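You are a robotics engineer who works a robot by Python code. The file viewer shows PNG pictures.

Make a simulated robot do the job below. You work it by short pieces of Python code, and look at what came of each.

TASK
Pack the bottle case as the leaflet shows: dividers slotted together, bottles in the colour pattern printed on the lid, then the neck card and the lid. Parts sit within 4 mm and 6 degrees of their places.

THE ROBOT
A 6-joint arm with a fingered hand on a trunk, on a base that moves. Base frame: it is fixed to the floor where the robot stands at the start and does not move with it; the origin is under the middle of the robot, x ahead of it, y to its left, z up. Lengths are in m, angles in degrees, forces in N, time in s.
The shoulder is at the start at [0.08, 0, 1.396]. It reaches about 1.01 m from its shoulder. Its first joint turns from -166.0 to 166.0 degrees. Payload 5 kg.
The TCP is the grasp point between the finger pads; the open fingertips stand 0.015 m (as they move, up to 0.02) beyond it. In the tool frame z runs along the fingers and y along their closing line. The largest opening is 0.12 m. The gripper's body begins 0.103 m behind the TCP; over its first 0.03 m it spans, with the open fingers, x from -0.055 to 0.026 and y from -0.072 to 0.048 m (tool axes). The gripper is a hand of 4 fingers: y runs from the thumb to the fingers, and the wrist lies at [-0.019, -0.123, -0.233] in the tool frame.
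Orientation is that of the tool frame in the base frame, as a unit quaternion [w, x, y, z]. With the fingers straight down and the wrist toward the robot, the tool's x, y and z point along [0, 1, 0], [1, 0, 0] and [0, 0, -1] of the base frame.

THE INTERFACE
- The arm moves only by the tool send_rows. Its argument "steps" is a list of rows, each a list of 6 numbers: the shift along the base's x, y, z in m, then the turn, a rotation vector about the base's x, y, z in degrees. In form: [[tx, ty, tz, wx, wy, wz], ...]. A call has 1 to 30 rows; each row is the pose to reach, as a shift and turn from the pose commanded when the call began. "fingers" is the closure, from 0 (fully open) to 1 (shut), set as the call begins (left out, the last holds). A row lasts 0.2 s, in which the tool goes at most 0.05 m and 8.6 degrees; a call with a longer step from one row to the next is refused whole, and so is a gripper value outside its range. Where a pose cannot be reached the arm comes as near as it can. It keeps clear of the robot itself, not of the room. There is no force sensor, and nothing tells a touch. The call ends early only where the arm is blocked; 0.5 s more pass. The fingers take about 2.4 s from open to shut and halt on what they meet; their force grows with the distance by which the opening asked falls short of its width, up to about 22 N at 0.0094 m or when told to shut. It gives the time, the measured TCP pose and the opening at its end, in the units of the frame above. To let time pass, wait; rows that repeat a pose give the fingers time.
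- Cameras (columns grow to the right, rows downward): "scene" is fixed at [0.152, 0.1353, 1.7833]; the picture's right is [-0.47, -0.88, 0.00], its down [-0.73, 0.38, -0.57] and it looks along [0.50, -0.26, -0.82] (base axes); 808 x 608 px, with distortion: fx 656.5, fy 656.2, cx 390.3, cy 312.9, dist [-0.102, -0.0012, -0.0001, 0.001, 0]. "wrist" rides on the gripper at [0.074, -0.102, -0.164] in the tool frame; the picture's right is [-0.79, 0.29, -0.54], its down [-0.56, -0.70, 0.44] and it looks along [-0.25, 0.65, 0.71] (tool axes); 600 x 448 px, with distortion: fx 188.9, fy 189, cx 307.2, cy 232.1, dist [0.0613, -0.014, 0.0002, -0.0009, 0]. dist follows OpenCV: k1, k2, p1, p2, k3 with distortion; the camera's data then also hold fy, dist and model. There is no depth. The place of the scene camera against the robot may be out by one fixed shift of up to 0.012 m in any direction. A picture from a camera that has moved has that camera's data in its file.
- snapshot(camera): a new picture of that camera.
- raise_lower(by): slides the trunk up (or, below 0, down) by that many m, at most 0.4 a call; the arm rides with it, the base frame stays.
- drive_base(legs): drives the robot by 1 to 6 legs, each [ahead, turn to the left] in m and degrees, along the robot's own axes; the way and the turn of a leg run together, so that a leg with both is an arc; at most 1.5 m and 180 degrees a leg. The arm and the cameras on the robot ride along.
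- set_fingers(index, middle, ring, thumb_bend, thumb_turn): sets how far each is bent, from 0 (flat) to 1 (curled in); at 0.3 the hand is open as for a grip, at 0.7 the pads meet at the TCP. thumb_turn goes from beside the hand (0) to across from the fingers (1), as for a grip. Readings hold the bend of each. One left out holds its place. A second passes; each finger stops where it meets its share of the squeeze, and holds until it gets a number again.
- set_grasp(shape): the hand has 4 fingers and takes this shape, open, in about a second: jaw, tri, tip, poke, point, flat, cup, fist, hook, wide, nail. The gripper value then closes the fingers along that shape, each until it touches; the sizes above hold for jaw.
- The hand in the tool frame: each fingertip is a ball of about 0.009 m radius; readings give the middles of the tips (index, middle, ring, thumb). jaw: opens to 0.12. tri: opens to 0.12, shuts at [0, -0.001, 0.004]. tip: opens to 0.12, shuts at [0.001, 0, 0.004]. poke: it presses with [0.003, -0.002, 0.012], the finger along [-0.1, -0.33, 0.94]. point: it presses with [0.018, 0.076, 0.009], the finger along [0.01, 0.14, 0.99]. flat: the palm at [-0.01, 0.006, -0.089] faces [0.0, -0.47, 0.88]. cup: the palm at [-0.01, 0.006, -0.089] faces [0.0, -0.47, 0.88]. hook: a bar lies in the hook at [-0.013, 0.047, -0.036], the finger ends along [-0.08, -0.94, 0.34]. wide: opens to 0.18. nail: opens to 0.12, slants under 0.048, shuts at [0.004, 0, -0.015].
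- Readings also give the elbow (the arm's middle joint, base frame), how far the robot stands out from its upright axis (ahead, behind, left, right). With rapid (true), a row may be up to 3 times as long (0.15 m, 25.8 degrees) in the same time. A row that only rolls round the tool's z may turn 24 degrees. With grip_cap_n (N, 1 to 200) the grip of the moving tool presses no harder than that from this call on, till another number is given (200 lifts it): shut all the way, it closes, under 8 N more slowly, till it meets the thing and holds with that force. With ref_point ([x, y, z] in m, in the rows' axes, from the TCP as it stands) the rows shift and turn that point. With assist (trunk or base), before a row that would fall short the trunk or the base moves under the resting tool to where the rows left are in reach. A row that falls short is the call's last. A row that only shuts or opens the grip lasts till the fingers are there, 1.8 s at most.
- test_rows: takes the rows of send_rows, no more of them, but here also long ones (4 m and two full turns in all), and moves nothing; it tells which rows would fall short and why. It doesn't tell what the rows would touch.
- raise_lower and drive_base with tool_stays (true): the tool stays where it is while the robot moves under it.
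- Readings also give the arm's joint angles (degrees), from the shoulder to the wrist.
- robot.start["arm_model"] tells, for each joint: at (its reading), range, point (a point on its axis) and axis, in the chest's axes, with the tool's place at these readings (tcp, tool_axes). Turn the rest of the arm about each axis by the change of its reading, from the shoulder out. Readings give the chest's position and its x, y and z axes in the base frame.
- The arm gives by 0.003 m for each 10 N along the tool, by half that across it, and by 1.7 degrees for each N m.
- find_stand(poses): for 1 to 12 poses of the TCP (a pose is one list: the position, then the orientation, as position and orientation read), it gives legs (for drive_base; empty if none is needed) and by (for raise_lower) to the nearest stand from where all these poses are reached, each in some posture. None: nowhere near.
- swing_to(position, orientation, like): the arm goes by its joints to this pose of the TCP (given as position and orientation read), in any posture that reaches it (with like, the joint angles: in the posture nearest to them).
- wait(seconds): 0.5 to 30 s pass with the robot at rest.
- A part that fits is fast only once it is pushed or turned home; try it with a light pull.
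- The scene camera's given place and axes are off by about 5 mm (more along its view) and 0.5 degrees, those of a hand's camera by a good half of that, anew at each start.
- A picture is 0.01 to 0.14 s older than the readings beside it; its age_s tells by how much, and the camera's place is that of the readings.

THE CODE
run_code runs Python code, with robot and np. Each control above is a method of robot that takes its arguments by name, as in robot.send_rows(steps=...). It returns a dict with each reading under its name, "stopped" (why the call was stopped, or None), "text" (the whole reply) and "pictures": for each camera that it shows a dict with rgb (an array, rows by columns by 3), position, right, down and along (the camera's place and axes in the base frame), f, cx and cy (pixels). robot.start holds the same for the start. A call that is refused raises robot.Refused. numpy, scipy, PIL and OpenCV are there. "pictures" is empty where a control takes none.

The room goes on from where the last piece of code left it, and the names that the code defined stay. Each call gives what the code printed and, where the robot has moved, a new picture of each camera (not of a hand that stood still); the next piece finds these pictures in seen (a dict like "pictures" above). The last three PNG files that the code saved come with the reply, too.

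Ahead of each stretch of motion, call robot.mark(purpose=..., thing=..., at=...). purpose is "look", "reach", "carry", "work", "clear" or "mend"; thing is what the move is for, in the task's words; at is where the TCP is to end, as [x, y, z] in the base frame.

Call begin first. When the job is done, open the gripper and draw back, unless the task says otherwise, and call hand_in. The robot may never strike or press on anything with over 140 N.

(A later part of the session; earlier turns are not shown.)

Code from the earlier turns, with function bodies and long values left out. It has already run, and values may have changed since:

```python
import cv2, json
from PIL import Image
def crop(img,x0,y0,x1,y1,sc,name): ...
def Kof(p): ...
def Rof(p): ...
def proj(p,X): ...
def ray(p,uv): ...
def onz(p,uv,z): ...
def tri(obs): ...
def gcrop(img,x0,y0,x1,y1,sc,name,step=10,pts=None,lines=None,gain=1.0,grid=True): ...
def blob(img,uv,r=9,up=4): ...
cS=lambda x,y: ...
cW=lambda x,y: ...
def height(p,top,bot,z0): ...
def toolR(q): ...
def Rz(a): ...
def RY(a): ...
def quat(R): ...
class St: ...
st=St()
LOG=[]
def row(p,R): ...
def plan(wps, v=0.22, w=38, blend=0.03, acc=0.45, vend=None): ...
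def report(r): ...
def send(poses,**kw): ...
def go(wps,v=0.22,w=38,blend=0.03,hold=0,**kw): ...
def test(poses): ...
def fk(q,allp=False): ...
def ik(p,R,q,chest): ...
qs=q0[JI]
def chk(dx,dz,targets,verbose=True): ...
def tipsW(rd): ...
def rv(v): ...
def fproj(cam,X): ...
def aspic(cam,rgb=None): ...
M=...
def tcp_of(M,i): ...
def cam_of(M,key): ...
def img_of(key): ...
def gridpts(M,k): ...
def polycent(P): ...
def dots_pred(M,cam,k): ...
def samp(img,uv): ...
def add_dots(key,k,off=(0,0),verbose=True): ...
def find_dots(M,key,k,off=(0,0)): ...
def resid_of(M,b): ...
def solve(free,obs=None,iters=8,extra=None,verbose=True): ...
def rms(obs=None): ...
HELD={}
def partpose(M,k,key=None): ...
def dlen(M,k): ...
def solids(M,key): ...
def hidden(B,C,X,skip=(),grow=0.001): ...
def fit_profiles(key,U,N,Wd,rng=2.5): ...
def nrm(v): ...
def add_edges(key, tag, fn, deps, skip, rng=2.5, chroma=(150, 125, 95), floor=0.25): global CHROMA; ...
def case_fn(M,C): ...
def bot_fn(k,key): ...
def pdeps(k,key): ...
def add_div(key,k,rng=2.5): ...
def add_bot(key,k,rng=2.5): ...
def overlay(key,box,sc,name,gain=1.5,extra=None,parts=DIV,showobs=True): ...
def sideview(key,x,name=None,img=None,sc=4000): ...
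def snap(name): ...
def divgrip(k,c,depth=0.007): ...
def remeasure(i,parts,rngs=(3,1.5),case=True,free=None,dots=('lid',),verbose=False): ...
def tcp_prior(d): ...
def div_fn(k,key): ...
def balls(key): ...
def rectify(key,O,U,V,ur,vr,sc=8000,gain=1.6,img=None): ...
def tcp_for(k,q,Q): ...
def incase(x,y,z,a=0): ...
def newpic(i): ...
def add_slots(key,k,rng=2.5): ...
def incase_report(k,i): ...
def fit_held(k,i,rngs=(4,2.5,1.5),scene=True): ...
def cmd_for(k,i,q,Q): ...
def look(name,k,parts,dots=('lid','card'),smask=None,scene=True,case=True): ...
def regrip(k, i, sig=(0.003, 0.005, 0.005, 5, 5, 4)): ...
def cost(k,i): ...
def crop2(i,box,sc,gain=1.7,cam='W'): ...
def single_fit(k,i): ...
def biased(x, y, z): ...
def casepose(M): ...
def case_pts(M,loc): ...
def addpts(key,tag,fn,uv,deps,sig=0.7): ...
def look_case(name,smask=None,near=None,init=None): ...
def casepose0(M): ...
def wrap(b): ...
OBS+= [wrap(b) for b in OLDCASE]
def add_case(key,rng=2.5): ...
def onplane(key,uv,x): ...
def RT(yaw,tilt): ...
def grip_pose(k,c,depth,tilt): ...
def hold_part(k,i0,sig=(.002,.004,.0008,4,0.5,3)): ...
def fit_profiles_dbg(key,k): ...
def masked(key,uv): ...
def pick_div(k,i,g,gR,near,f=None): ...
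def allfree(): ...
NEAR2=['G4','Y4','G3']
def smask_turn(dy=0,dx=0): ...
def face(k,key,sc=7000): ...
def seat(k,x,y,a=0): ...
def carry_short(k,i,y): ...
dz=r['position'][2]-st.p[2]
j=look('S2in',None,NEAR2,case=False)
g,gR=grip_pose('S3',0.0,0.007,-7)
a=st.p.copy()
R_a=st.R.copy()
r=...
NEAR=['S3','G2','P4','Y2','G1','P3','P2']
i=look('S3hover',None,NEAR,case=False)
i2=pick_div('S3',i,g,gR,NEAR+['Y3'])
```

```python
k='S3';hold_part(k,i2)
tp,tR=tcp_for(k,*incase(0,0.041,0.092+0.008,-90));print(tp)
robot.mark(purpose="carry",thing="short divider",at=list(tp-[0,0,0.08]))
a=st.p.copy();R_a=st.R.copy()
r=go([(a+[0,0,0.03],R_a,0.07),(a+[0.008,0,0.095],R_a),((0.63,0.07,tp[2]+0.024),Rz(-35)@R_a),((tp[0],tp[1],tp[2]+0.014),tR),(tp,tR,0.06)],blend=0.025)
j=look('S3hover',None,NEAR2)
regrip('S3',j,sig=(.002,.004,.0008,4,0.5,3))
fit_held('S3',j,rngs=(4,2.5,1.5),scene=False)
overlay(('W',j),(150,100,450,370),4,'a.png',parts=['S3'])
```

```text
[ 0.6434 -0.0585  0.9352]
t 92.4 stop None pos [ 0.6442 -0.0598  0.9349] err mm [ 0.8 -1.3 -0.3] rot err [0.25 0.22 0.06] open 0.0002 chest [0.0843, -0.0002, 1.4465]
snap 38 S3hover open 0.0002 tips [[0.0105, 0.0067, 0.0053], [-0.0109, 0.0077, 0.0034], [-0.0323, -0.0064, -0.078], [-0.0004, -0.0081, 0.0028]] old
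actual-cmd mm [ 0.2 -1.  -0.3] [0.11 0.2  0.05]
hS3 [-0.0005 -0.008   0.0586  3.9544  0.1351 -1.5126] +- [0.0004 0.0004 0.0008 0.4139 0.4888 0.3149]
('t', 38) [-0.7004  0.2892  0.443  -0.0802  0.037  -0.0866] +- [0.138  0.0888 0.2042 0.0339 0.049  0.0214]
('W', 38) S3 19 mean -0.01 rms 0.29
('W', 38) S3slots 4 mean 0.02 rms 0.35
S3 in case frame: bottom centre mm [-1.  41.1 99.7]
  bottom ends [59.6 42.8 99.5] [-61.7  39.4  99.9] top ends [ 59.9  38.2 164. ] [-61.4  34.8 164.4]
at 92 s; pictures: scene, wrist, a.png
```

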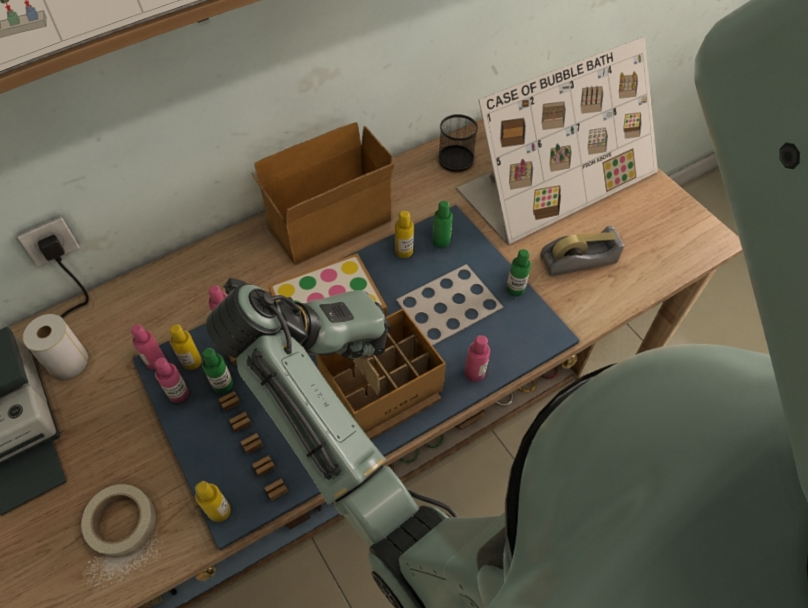

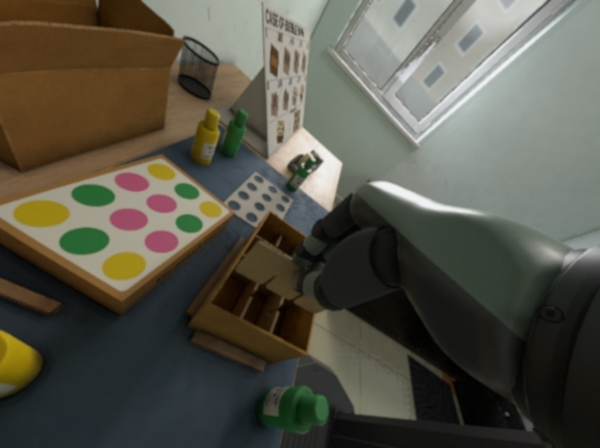

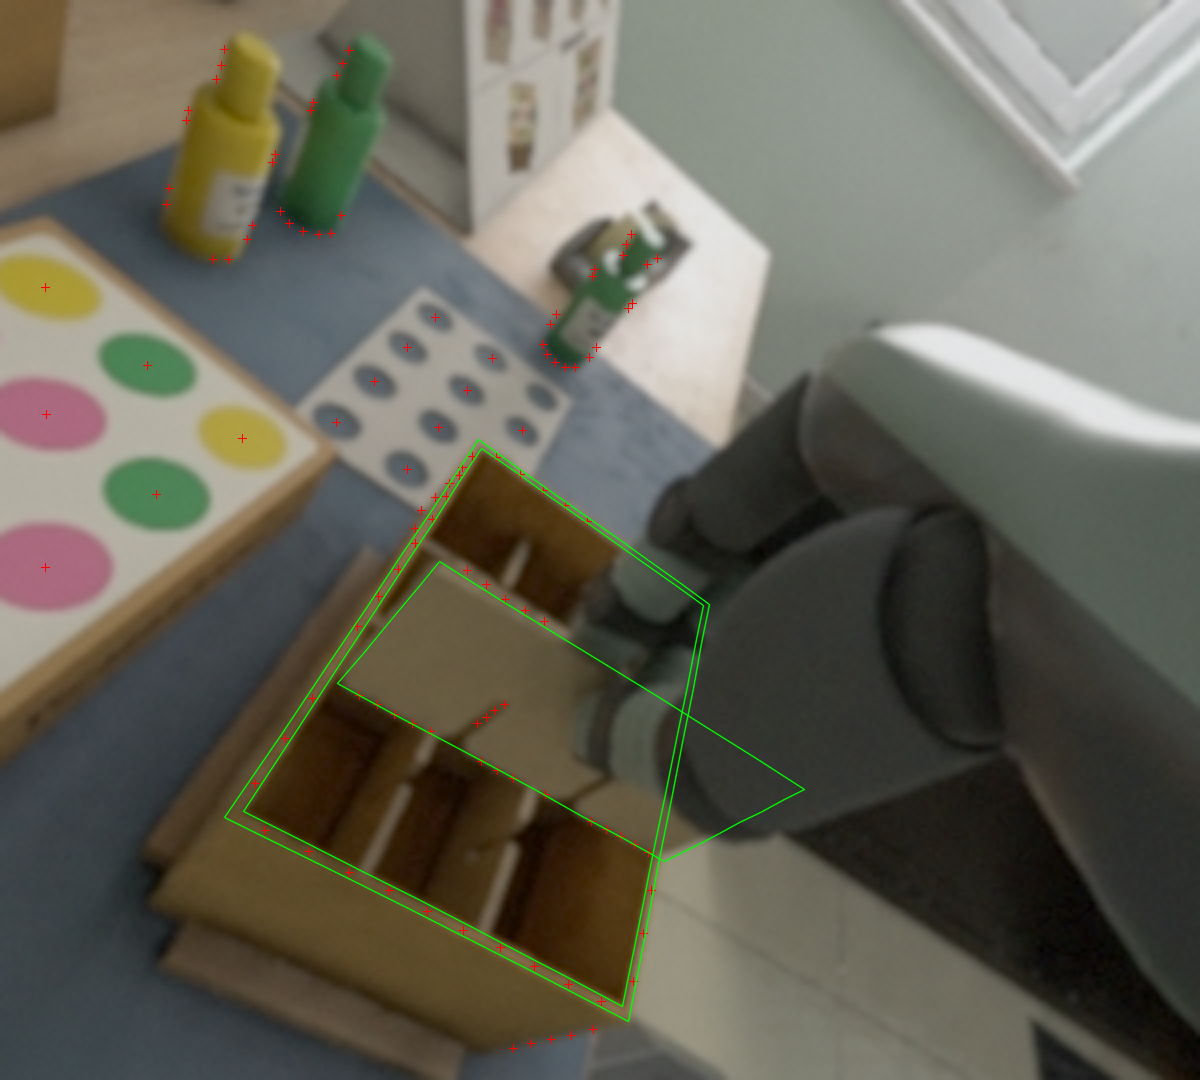

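```python
cp1,cR1=cmd_for('S3',j,*incase(0,0.0412,0.093,-90))
cp,cR=cmd_for('S3',j,*incase(0,0.0412,0.073,-90))
r=go([(cp1,cR1,0.04),(cp,cR,0.05)],blend=0.004)
regrip('S3',j,sig=(.001,.003,.0008,2,0.5,3))
j=look('S3low','S3',NEAR2,scene=False)
overlay(('W',j),(150,100,450,370),4,'a.png',parts=['S3'])
```

```text
t 94.1 stop None pos [ 0.6451 -0.0537  0.9069] err mm [ 1.2  0.5 -1.5] rot err [-0.05  0.17  0.27] open 0.0002 chest [0.0841, -0.0, 1.4465]
snap 39 S3low open 0.0002 tips [[0.0105, 0.0067, 0.0053], [-0.0119, 0.008, 0.0043], [-0.0334, -0.0042, -0.0778], [-0.0019, -0.0084, 0.0029]] old
actual-cmd mm [ 0.4 -0.  -0.2] [-0.12  0.12  0.16]
hS3 [-0.0007 -0.0075  0.0586  1.4939  0.1426 -1.7125] +- [0.0004 0.0003 0.0008 0.3508 0.4773 0.3263]
('t', 39) [-0.0169  0.0905  1.0566 -0.078   0.0264 -0.0515] +- [0.1134 0.0822 0.1841 0.0317 0.0455 0.0212]
('W', 39) S3 20 mean 0.02 rms 0.25
('W', 39) S3slots 4 mean -0.01 rms 0.01
S3 in case frame: bottom centre mm [ 0.1 41.5 73.1]
  bottom ends [60.8 41.8 73.1] [-60.6  41.2  73.1] top ends [ 60.8  44.9 137.7] [-60.6  44.2 137.7]
at 94 s; pictures: scene, wrist, a.png
```

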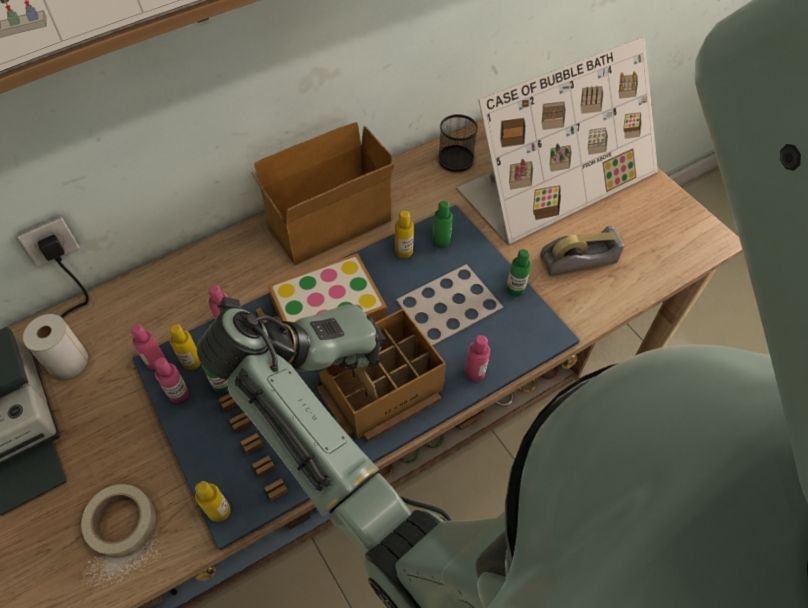

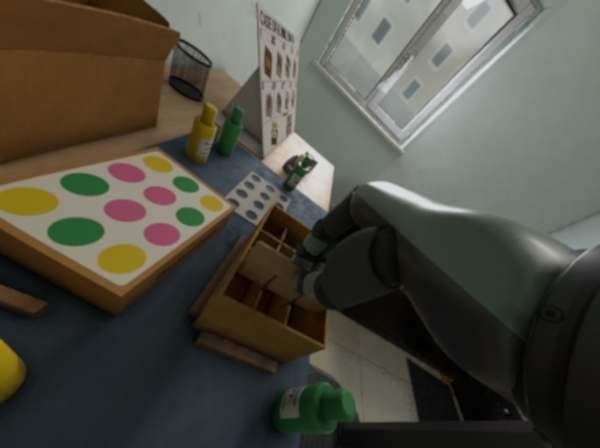

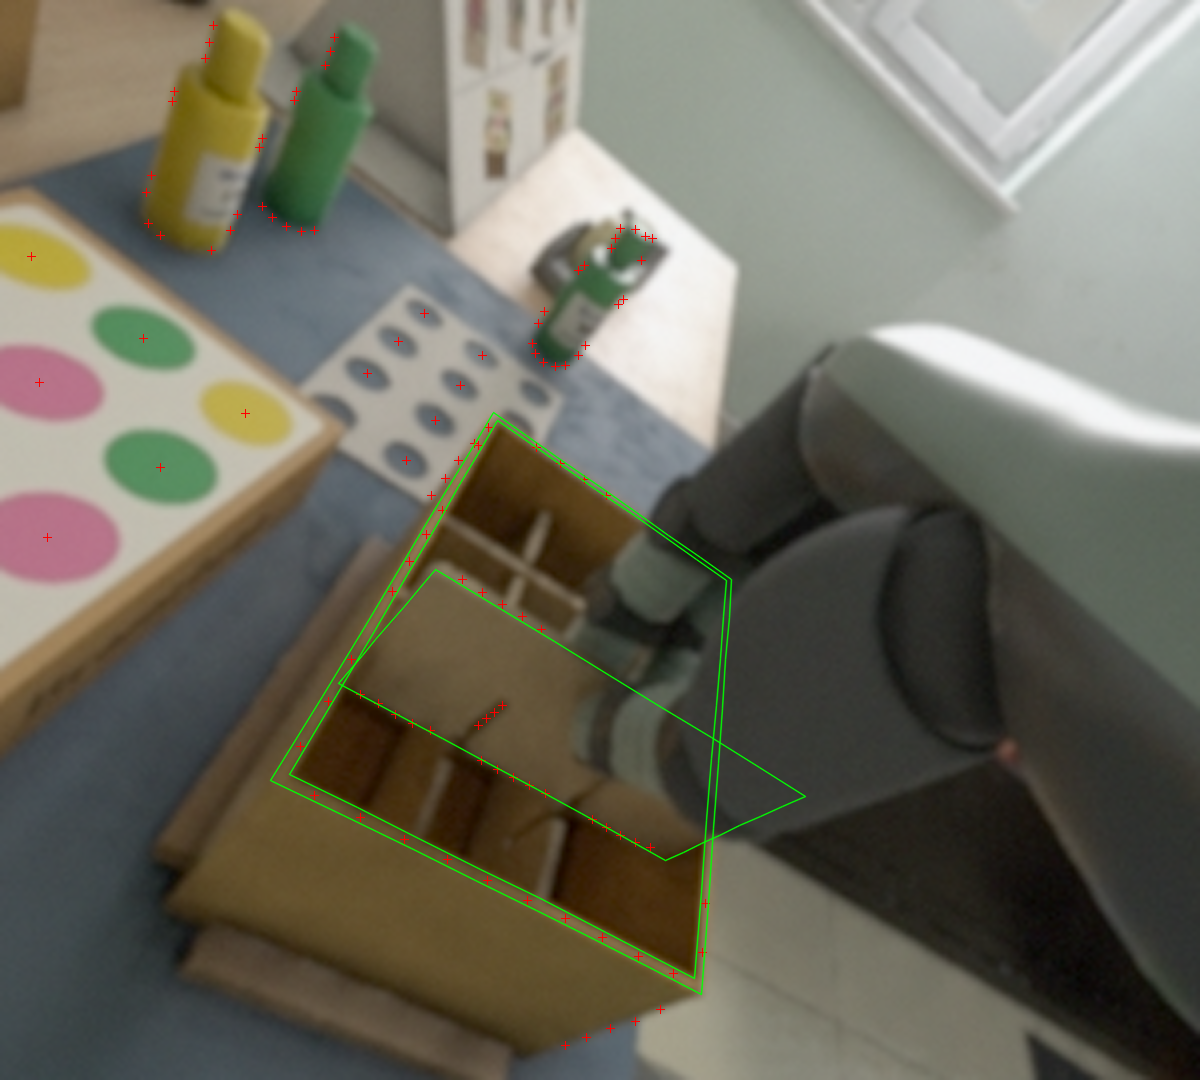

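```python
cp,cR=cmd_for('S3',j,*incase(0,0.0412,0.059,-90))
robot.mark(purpose="work",thing="short divider",at=list(cp-[0,0,0.037]))
r=go([(cp,cR)],v=0.018)
dz=r['position'][2]-st.p[2];print(dz)
if dz<0.0018:
    r=go([(st.p+[0,0,-0.036],st.R)],v=0.03)
    print(r['position'][2]-st.p[2])
j=look('S3in',None,NEAR2,case=False)
overlay(('W',j),(150,100,450,370),4,'a.png',parts=['S3'],showobs=False)
```

```text
t 95.3 stop None pos [ 0.6444 -0.057   0.8943] err mm [ 0.4  0.3 -0.1] rot err [-0.09 -0.13  0.14] open 0.0002 chest [0.0841, -0.0002, 1.4465]
-8.362202686174047e-05
t 97.1 stop None pos [ 0.6431 -0.0563  0.8577] err mm [-0.9  1.  -0.7] rot err [-0.1  -0.12  0.26] open 0.0002 chest [0.0843, -0.0, 1.4464]
-0.0006836220268616744
snap 40 S3in open 0.0002 tips [[0.0105, 0.0067, 0.0053], [-0.0119, 0.008, 0.0043], [-0.0334, -0.0042, -0.0778], [-0.0019, -0.0084, 0.0029]] old
actual-cmd mm [-1.1 -0.  -0. ] [-0.12 -0.3   0.14]
at 97 s; pictures: scene, wrist, a.png
```

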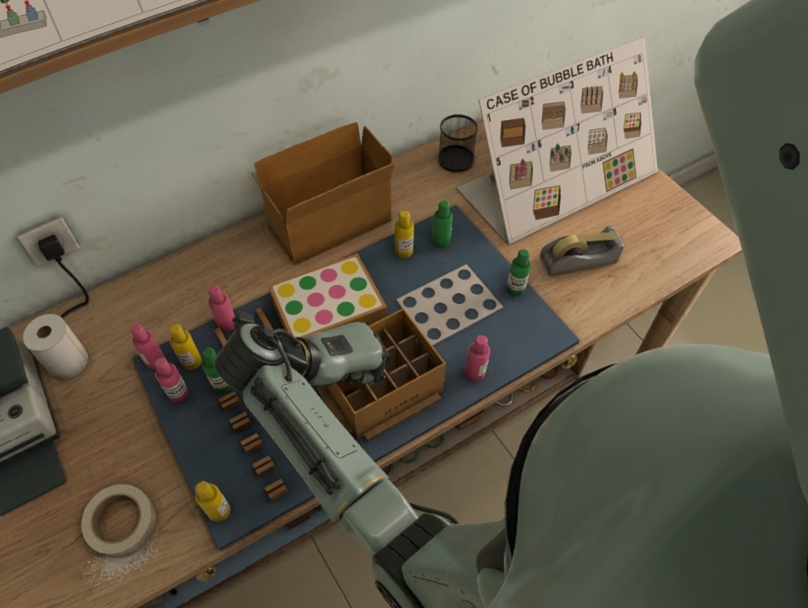

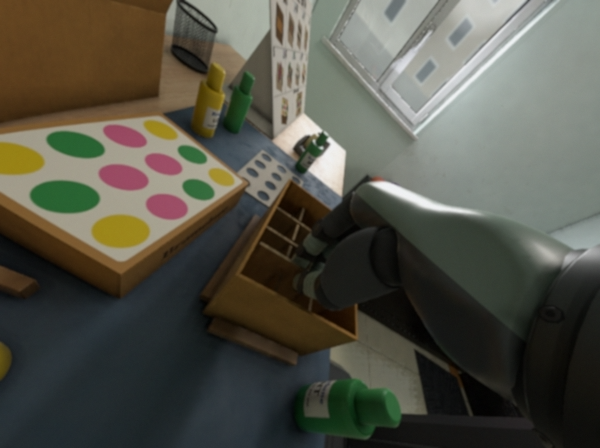

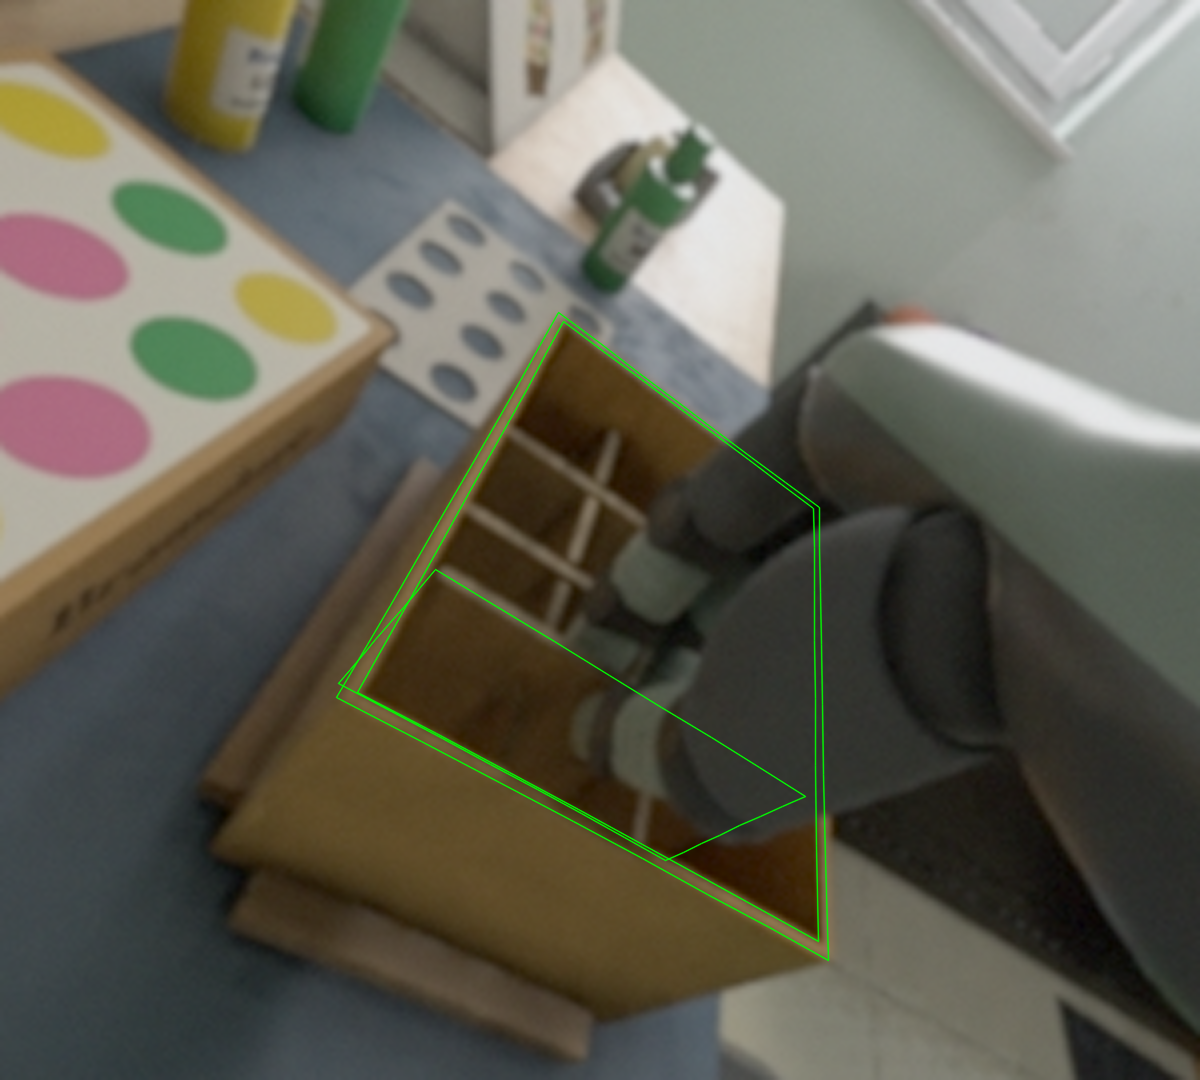

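```python
PS=aspic(cam_of(M,('S',40))) if True else None
gcrop(LOG[40]['S']['rgb'],240,30,680,300,3,'a.png',step=20,gain=1.2)
gcrop(LOG[40]['W']['rgb'],0,0,400,220,3,'b.png',step=20,gain=1.2)
print(onz(PS,[(293,259),(391,218),(510,240),(658,172),(459,190)],0.773))
```

```text
[[ 0.9821 -0.0756  0.773 ]
 [ 0.9861 -0.2995  0.773 ]
 [ 0.8183 -0.4849  0.773 ]
 [ 0.829  -0.8945  0.773 ]
 [ 0.9887 -0.4672  0.773 ]]
at 97 s; pictures: a.png, b.png
```

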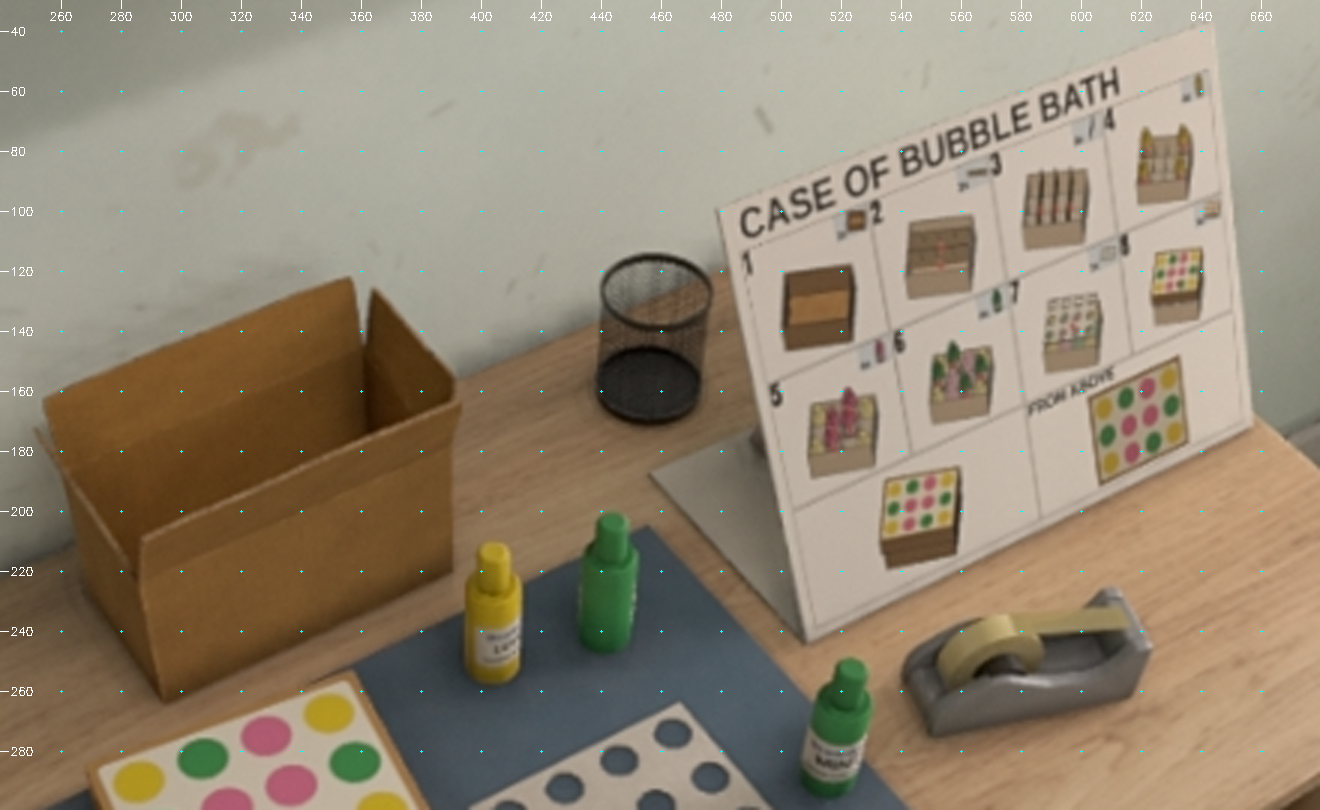

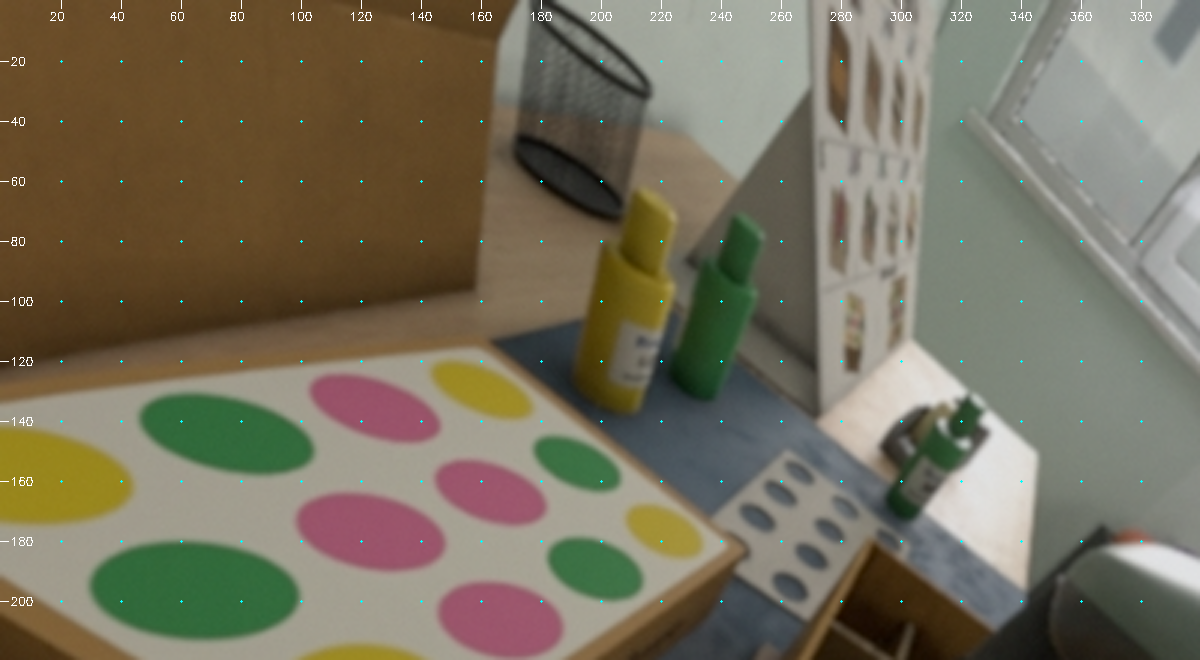

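```python
gcrop(LOG[38]['W']['rgb'],0,0,240,180,5,'b.png',step=10,gain=1.5)
gcrop(LOG[40]['S']['rgb'],245,115,415,270,7,'a.png',step=10,gain=1.3)
```

```text
at 97 s; pictures: b.png, a.png
```

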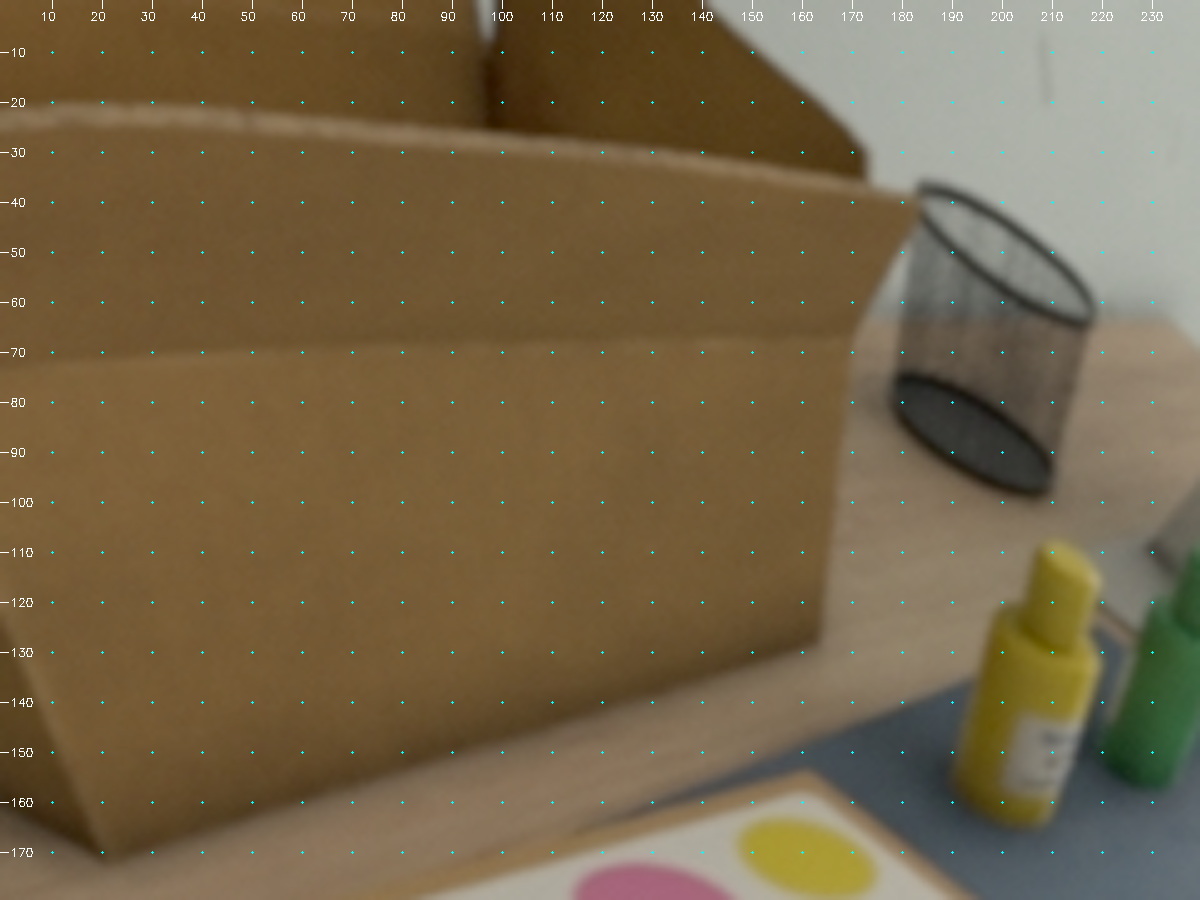

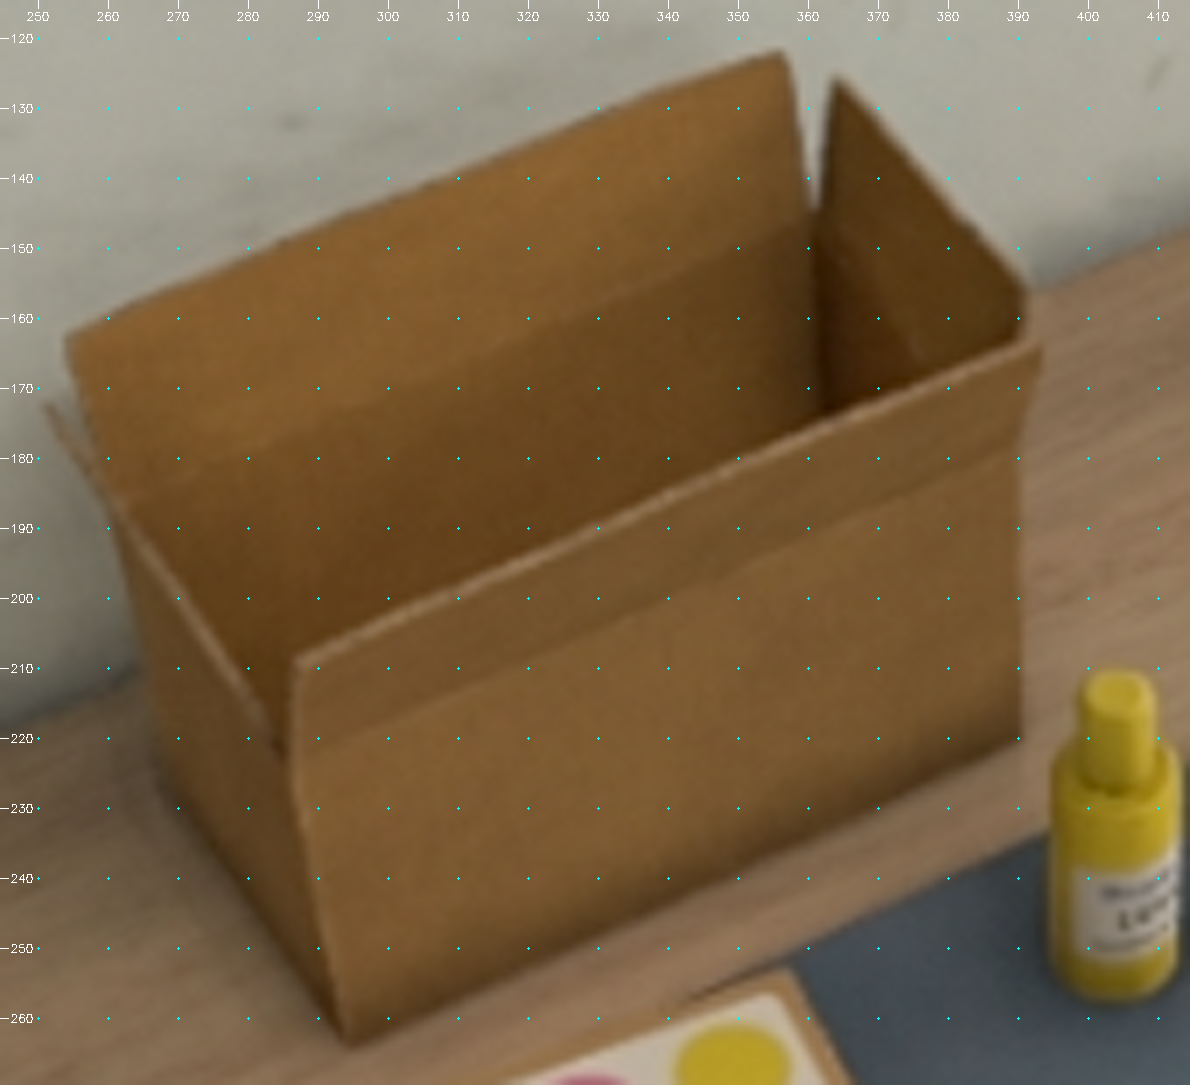

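```python
PW=aspic(cam_of(M,('W',38)))
for nm,s,w in (('flap top R',(393.3,163),(183,39)),('fold R',(390,178.5),(170,66)),('base R',(390.5,220.5),(163.5,127.5)),('base L',(294.5,264),(21,172)),('sideflap',(391,156),(172.5,30))):
    print(nm,tri([(PS,s),(PW,w)]))
PW2=aspic(cam_of(M,('W',38)))
print('leaflet top-left',tri([(PS,(478.5,99)),(PW2,(264,1))]))
ch=np.array(st.last['chest position'])
print(st.last.keys(), st.last.get('joint angles'))
for k in ['Y4','G3','Y1','Y2','Y3','P1','P2','P3','P4','G1','G2','G4']:
    ok=[]
    for yaw in range(-85,61,5):
        good=True
        for z in (0.8785,0.995):
            p=np.r_[M[k],z];q=qs.copy();p0=np.array([0.59,-0.314,1.086])
            for t in np.linspace(0.25,1,4):
                q,e=ik(p0+(p-p0)*t,RT(yaw*t,-2.5),q,ch)
            good&=e<5e-4
        if good: ok.append(yaw)
    print(k,M[k],ok)
```

```text
flap top R (array([ 0.9758, -0.3004,  0.9348]), [array([0., 0.]), array([-0., -0.])])
fold R (array([ 0.9892, -0.2995,  0.8844]), [array([-0.2, -0.3]), array([0.3, 0.5])])
base R (array([ 0.9878, -0.2988,  0.7649]), [array([-0.1, -0.3]), array([0.3, 0.4])])
base L (array([ 0.9814, -0.0766,  0.7562]), [array([0.1, 0.3]), array([-0.6, -0.5])])
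sideflap (array([ 0.9985, -0.3076,  0.9311]), [array([0., 0.]), array([-0.1, -0.1])])
leaflet top-left (array([ 0.962 , -0.4712,  1.0285]), [array([0.3, 0.4]), array([-0.2, -0.7])])
dict_keys(['stopped', 'text', 't', 'position', 'orientation', 'opening', 'shape', 'bend', 'fingertips', 'joint angles', 'elbow', "joints allow a turn about the tool's z of", 'trunk travel left (down, up)', 'robot x, y, heading', 'stands out', 'chest position', 'chest axes', 'pictures']) [-12.2, 12.2, 0.0, 86.7, -46.2, -103.5, 91.2]
Y4 [ 0.8939 -0.2798] [-60, -55, -50, -45, -40, -35, -30, -25, -20, -15, -10, -5, 0]
G3 [ 0.8792 -0.3569] [-45, -40, -35, -30, -25]
Y1 [0.8501 0.1807] [-60, -55, -50, -45, -40, -35, -30, -25, -20, -15, -10, -5, 0, 5, 10, 15, 20, 25, 30, 35, 40, 45, 50, 55, 60]
Y2 [0.7982 0.0752] [-85, -80, -75, -70, -65, -60, -55, -50, -45, -40, -35, -30, -25, -20, -15, -10, -5, 0, 5, 10, 15, 20, 25, 30, 35, 40, 45, 50, 55, 60]
Y3 [0.5673 0.2301] [-40, -35, -30, -25, -20, -15, -10, -5, 0, 5, 10, 15, 20, 25, 30, 35, 40, 45, 50, 55, 60]
P1 [0.8821 0.2399] [-35, -30, -25, -20, -15, -10, -5, 0, 5, 10, 15, 20, 25, 30, 35, 40, 45, 50, 55]
P2 [0.7987 0.2226] [-70, -65, -60, -55, -50, -45, -40, -35, -30, -25, -20, -15, -10, -5, 0, 5, 10, 15, 20, 25, 30, 35, 40, 45, 50, 55, 60]
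P3 [0.8969 0.0953] [-55, -50, -45, -40, -35, -30, -25, -20, -15, -10, -5, 0, 5, 10, 15, 20, 25, 30, 35, 40, 45, 50]
P4 [ 0.5907 -0.2579] [-85, -80, -75, -70, -65, -60, -55, -50, -45, -40, -35, -30, -25, -20, -15, -10, -5, 0, 5, 10, 15, 20, 25, 30, 35, 40, 45]
G1 [0.7794 0.1465] [-85, -80, -75, -70, -65, -60, -55, -50, -45, -40, -35, -30, -25, -20, -15, -10, -5, 0, 5, 10, 15, 20, 25, 30, 35, 40, 45, 50, 55, 60]
G2 [0.5566 0.0211] [-60, -55, -50, -45, -40, -35, -30, -25, -20, -15, -10, -5, 0, 5, 10, 15, 20, 25, 30, 35, 40, 45, 50, 55, 60]
G4 [ 0.7094 -0.4219] [-85, -80, -75, -70, -65, -60, -55, -50, -45, -40, -35, -30, -25, -20, -15, -10, -5, 0, 5, 10, 15, 20, 25, 30]
at 97 s; pictures: none, as the robot has not moved
```

```python
GD=0.0075;CAPPT=np.array([0.0003,0.0012,0.004]);BT=-2.5
def bot_grip(k,yaw):
    R=RT(yaw,BT);return np.r_[M[k][:2],M['zm'][0]+M['bdim'][3]-GD]-R@CAPPT,R
robot.mark(purpose="clear",thing="short divider",at=list(st.p+[0,0,0.05]))
r=send([(st.p,st.R)],fingers=0.925)
HELD['S3'][1]=len(LOG)-1
OBS[:]=[b for b in OBS if not (b['tag'].startswith('S3'))]
seat('S3',0,0.0412,-90)
a=st.p.copy();R_a=st.R.copy()
r=go([(a+[0,0,0.035],R_a,0.09)])
g,gR=bot_grip('Y4',-45)
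robot.mark(purpose="reach",thing="yellow bottle",at=list(g))
r=go([(a+[0.01,-0.008,0.065],R_a),(g+[-0.015,0.01,0.06],gR),(g+[0,0,0.028],gR,0.08)],blend=0.025,fingers=0.70)
i=look('Y4hover',None,['Y4','G3','G4'],case=False)
overlay(('W',i),(150,100,450,370),4,'a.png',parts=['Y4','G3','G4'],extra=balls(('W',i)))
gcrop(LOG[i]['S']['rgb'],305,295,455,445,6,'c.png',gain=1.6,grid=False)
```

```text
t 98.6 stop None pos [ 0.6431 -0.0563  0.8578] err mm [-0.9  1.  -0.6] rot err [0.01 0.21 0.12] open 0.0091 chest [0.0843, -0.0001, 1.4464]
t 99.6 stop None pos [ 0.6436 -0.0567  0.8927] err mm [-0.4  0.6 -0.7] rot err [0.24 0.33 0.11] open 0.0092 chest [0.0842, -0.0001, 1.4464]
t 102.5 stop None pos [ 0.8922 -0.2797  0.9074] err mm [-0.5 -0.7  0.4] rot err [0.26 0.03 0.03] open 0.0352 chest [0.0844, -0.0001, 1.4465]
snap 41 Y4hover open 0.0352 tips [[0.0112, 0.0277, 0.0047], [-0.0111, 0.0273, 0.0055], [-0.0335, -0.0073, -0.0656], [-0.0008, -0.0275, 0.0041]] old
actual-cmd mm [ 0.  -0.5  0.7] [ 0.18 -0.22 -0.  ]
at 102 s; pictures: scene, wrist, a.png, c.png
```

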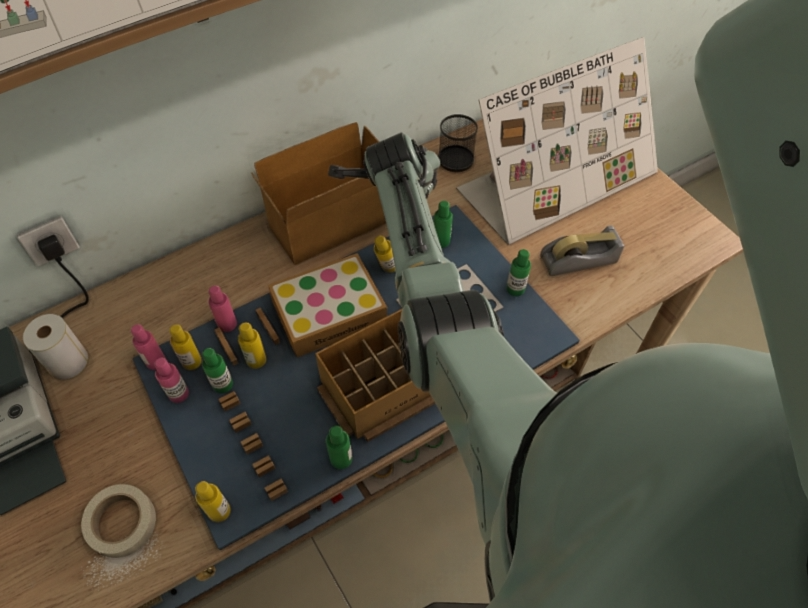

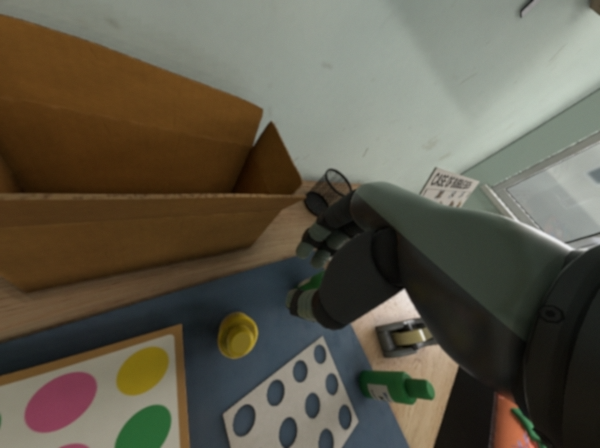

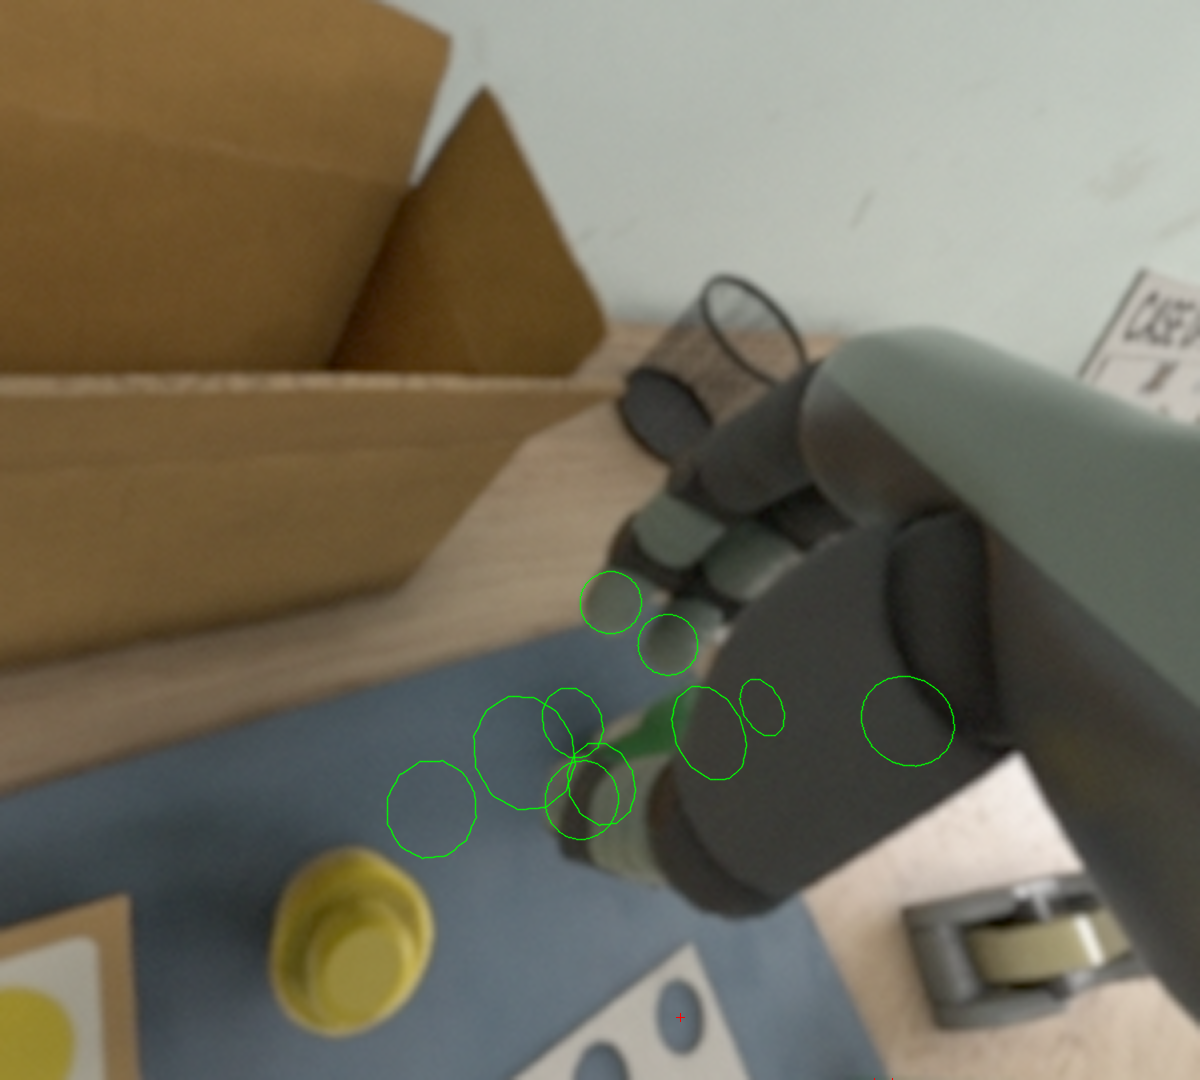

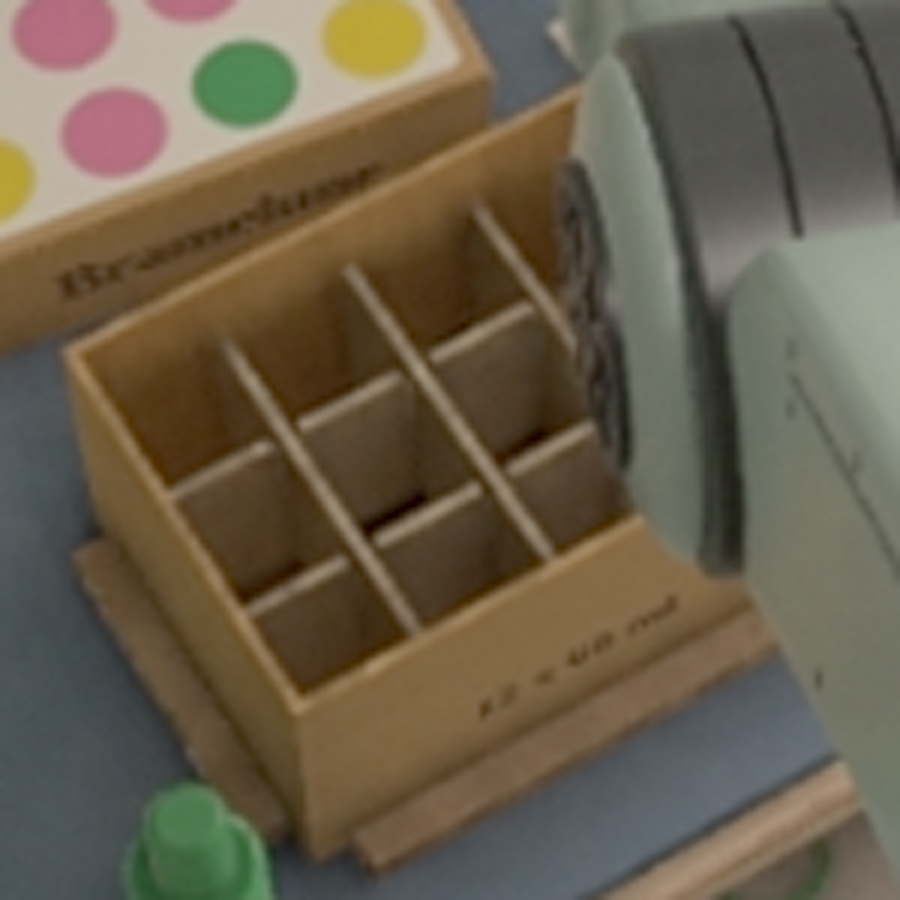

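```python
PS=aspic(cam_of(M,('S',41)));PW=aspic(cam_of(M,('W',41)))
ztop=M['zm'][0]+M['bdim'][3]
print(onz(PW,[(150+357/4-.4,100+966/4-.4)],ztop), onz(PS,[(380.5,240)],ztop))
A=LOG[40]['S']['rgb'].astype(float);B=LOG[41]['S']['rgb'].astype(float)
D=np.clip(abs(cv2.GaussianBlur(A,(0,0),1)-cv2.GaussianBlur(B,(0,0),1))*4,0,255).astype(np.uint8)
Image.fromarray(D[100:560,100:660]).resize((1120,920)).save('b.png')
gcrop(LOG[41]['S']['rgb'],340,190,470,300,7,'a.png',gain=1.3)
```

```text
[[ 0.8599 -0.2083  0.8825]] [[ 0.8583 -0.2113  0.8825]]
at 102 s; pictures: b.png, a.png
```

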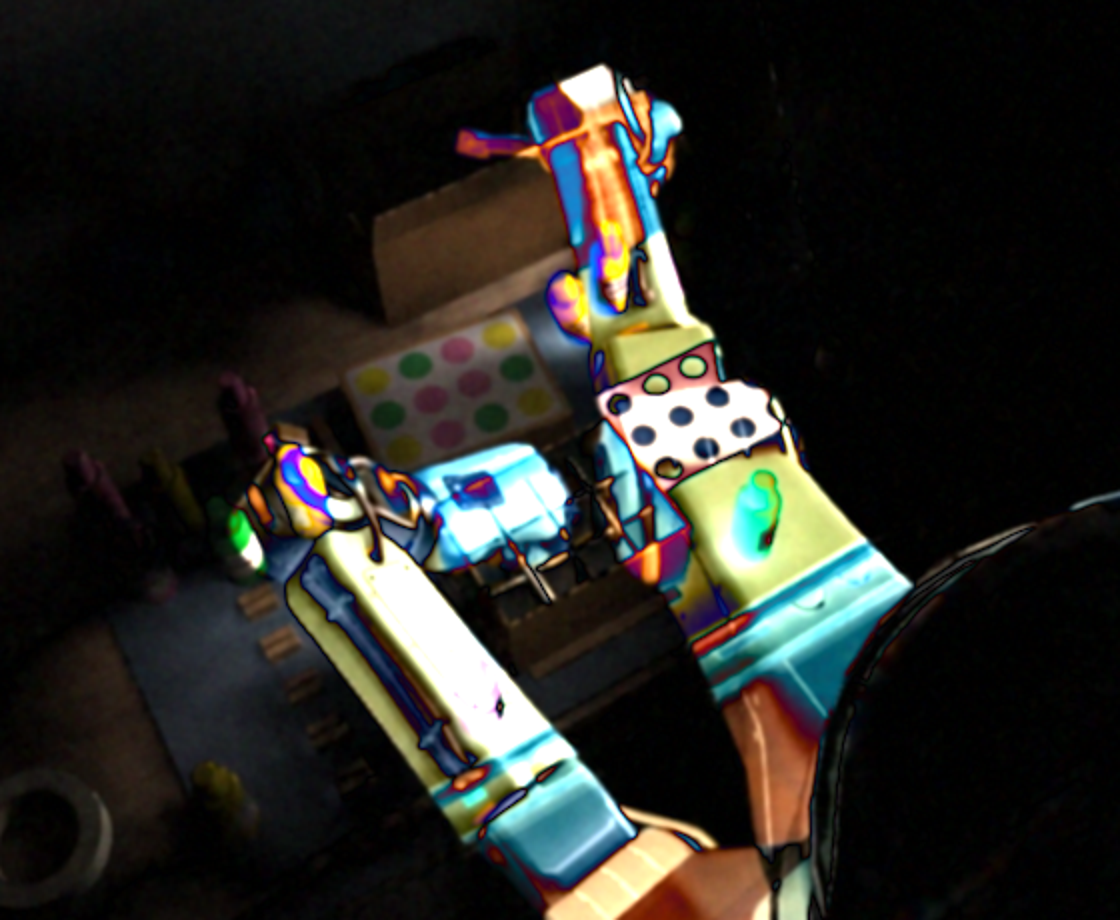

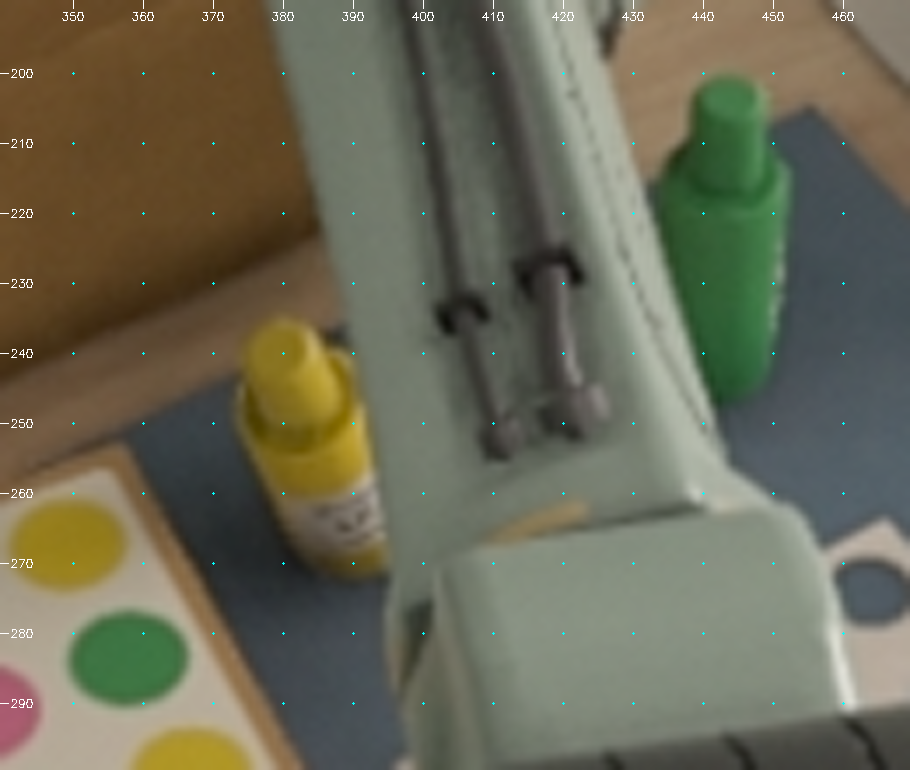

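```python
i=snap('Y4again');newpic(i)
print(LOG[41]['S'].get('age_s'),LOG[41]['W'].get('age_s'),LOG[i]['S'].get('age_s'))
gcrop(LOG[i]['S']['rgb'],340,190,470,300,7,'a.png',gain=1.3)
gcrop(LOG[i]['W']['rgb'],150,250,350,448,5,'b.png',gain=1.5)
Image.fromarray(LOG[i]['S']['rgb']).save('c.png')
```

```text
snap 42 Y4again open 0.0352 tips [[0.0112, 0.0277, 0.0047], [-0.0111, 0.0273, 0.0055], [-0.0335, -0.0073, -0.0656], [-0.0008, -0.0275, 0.0041]] old
0.082 0.04 0.082
at 102 s; pictures: a.png, b.png, c.png
```

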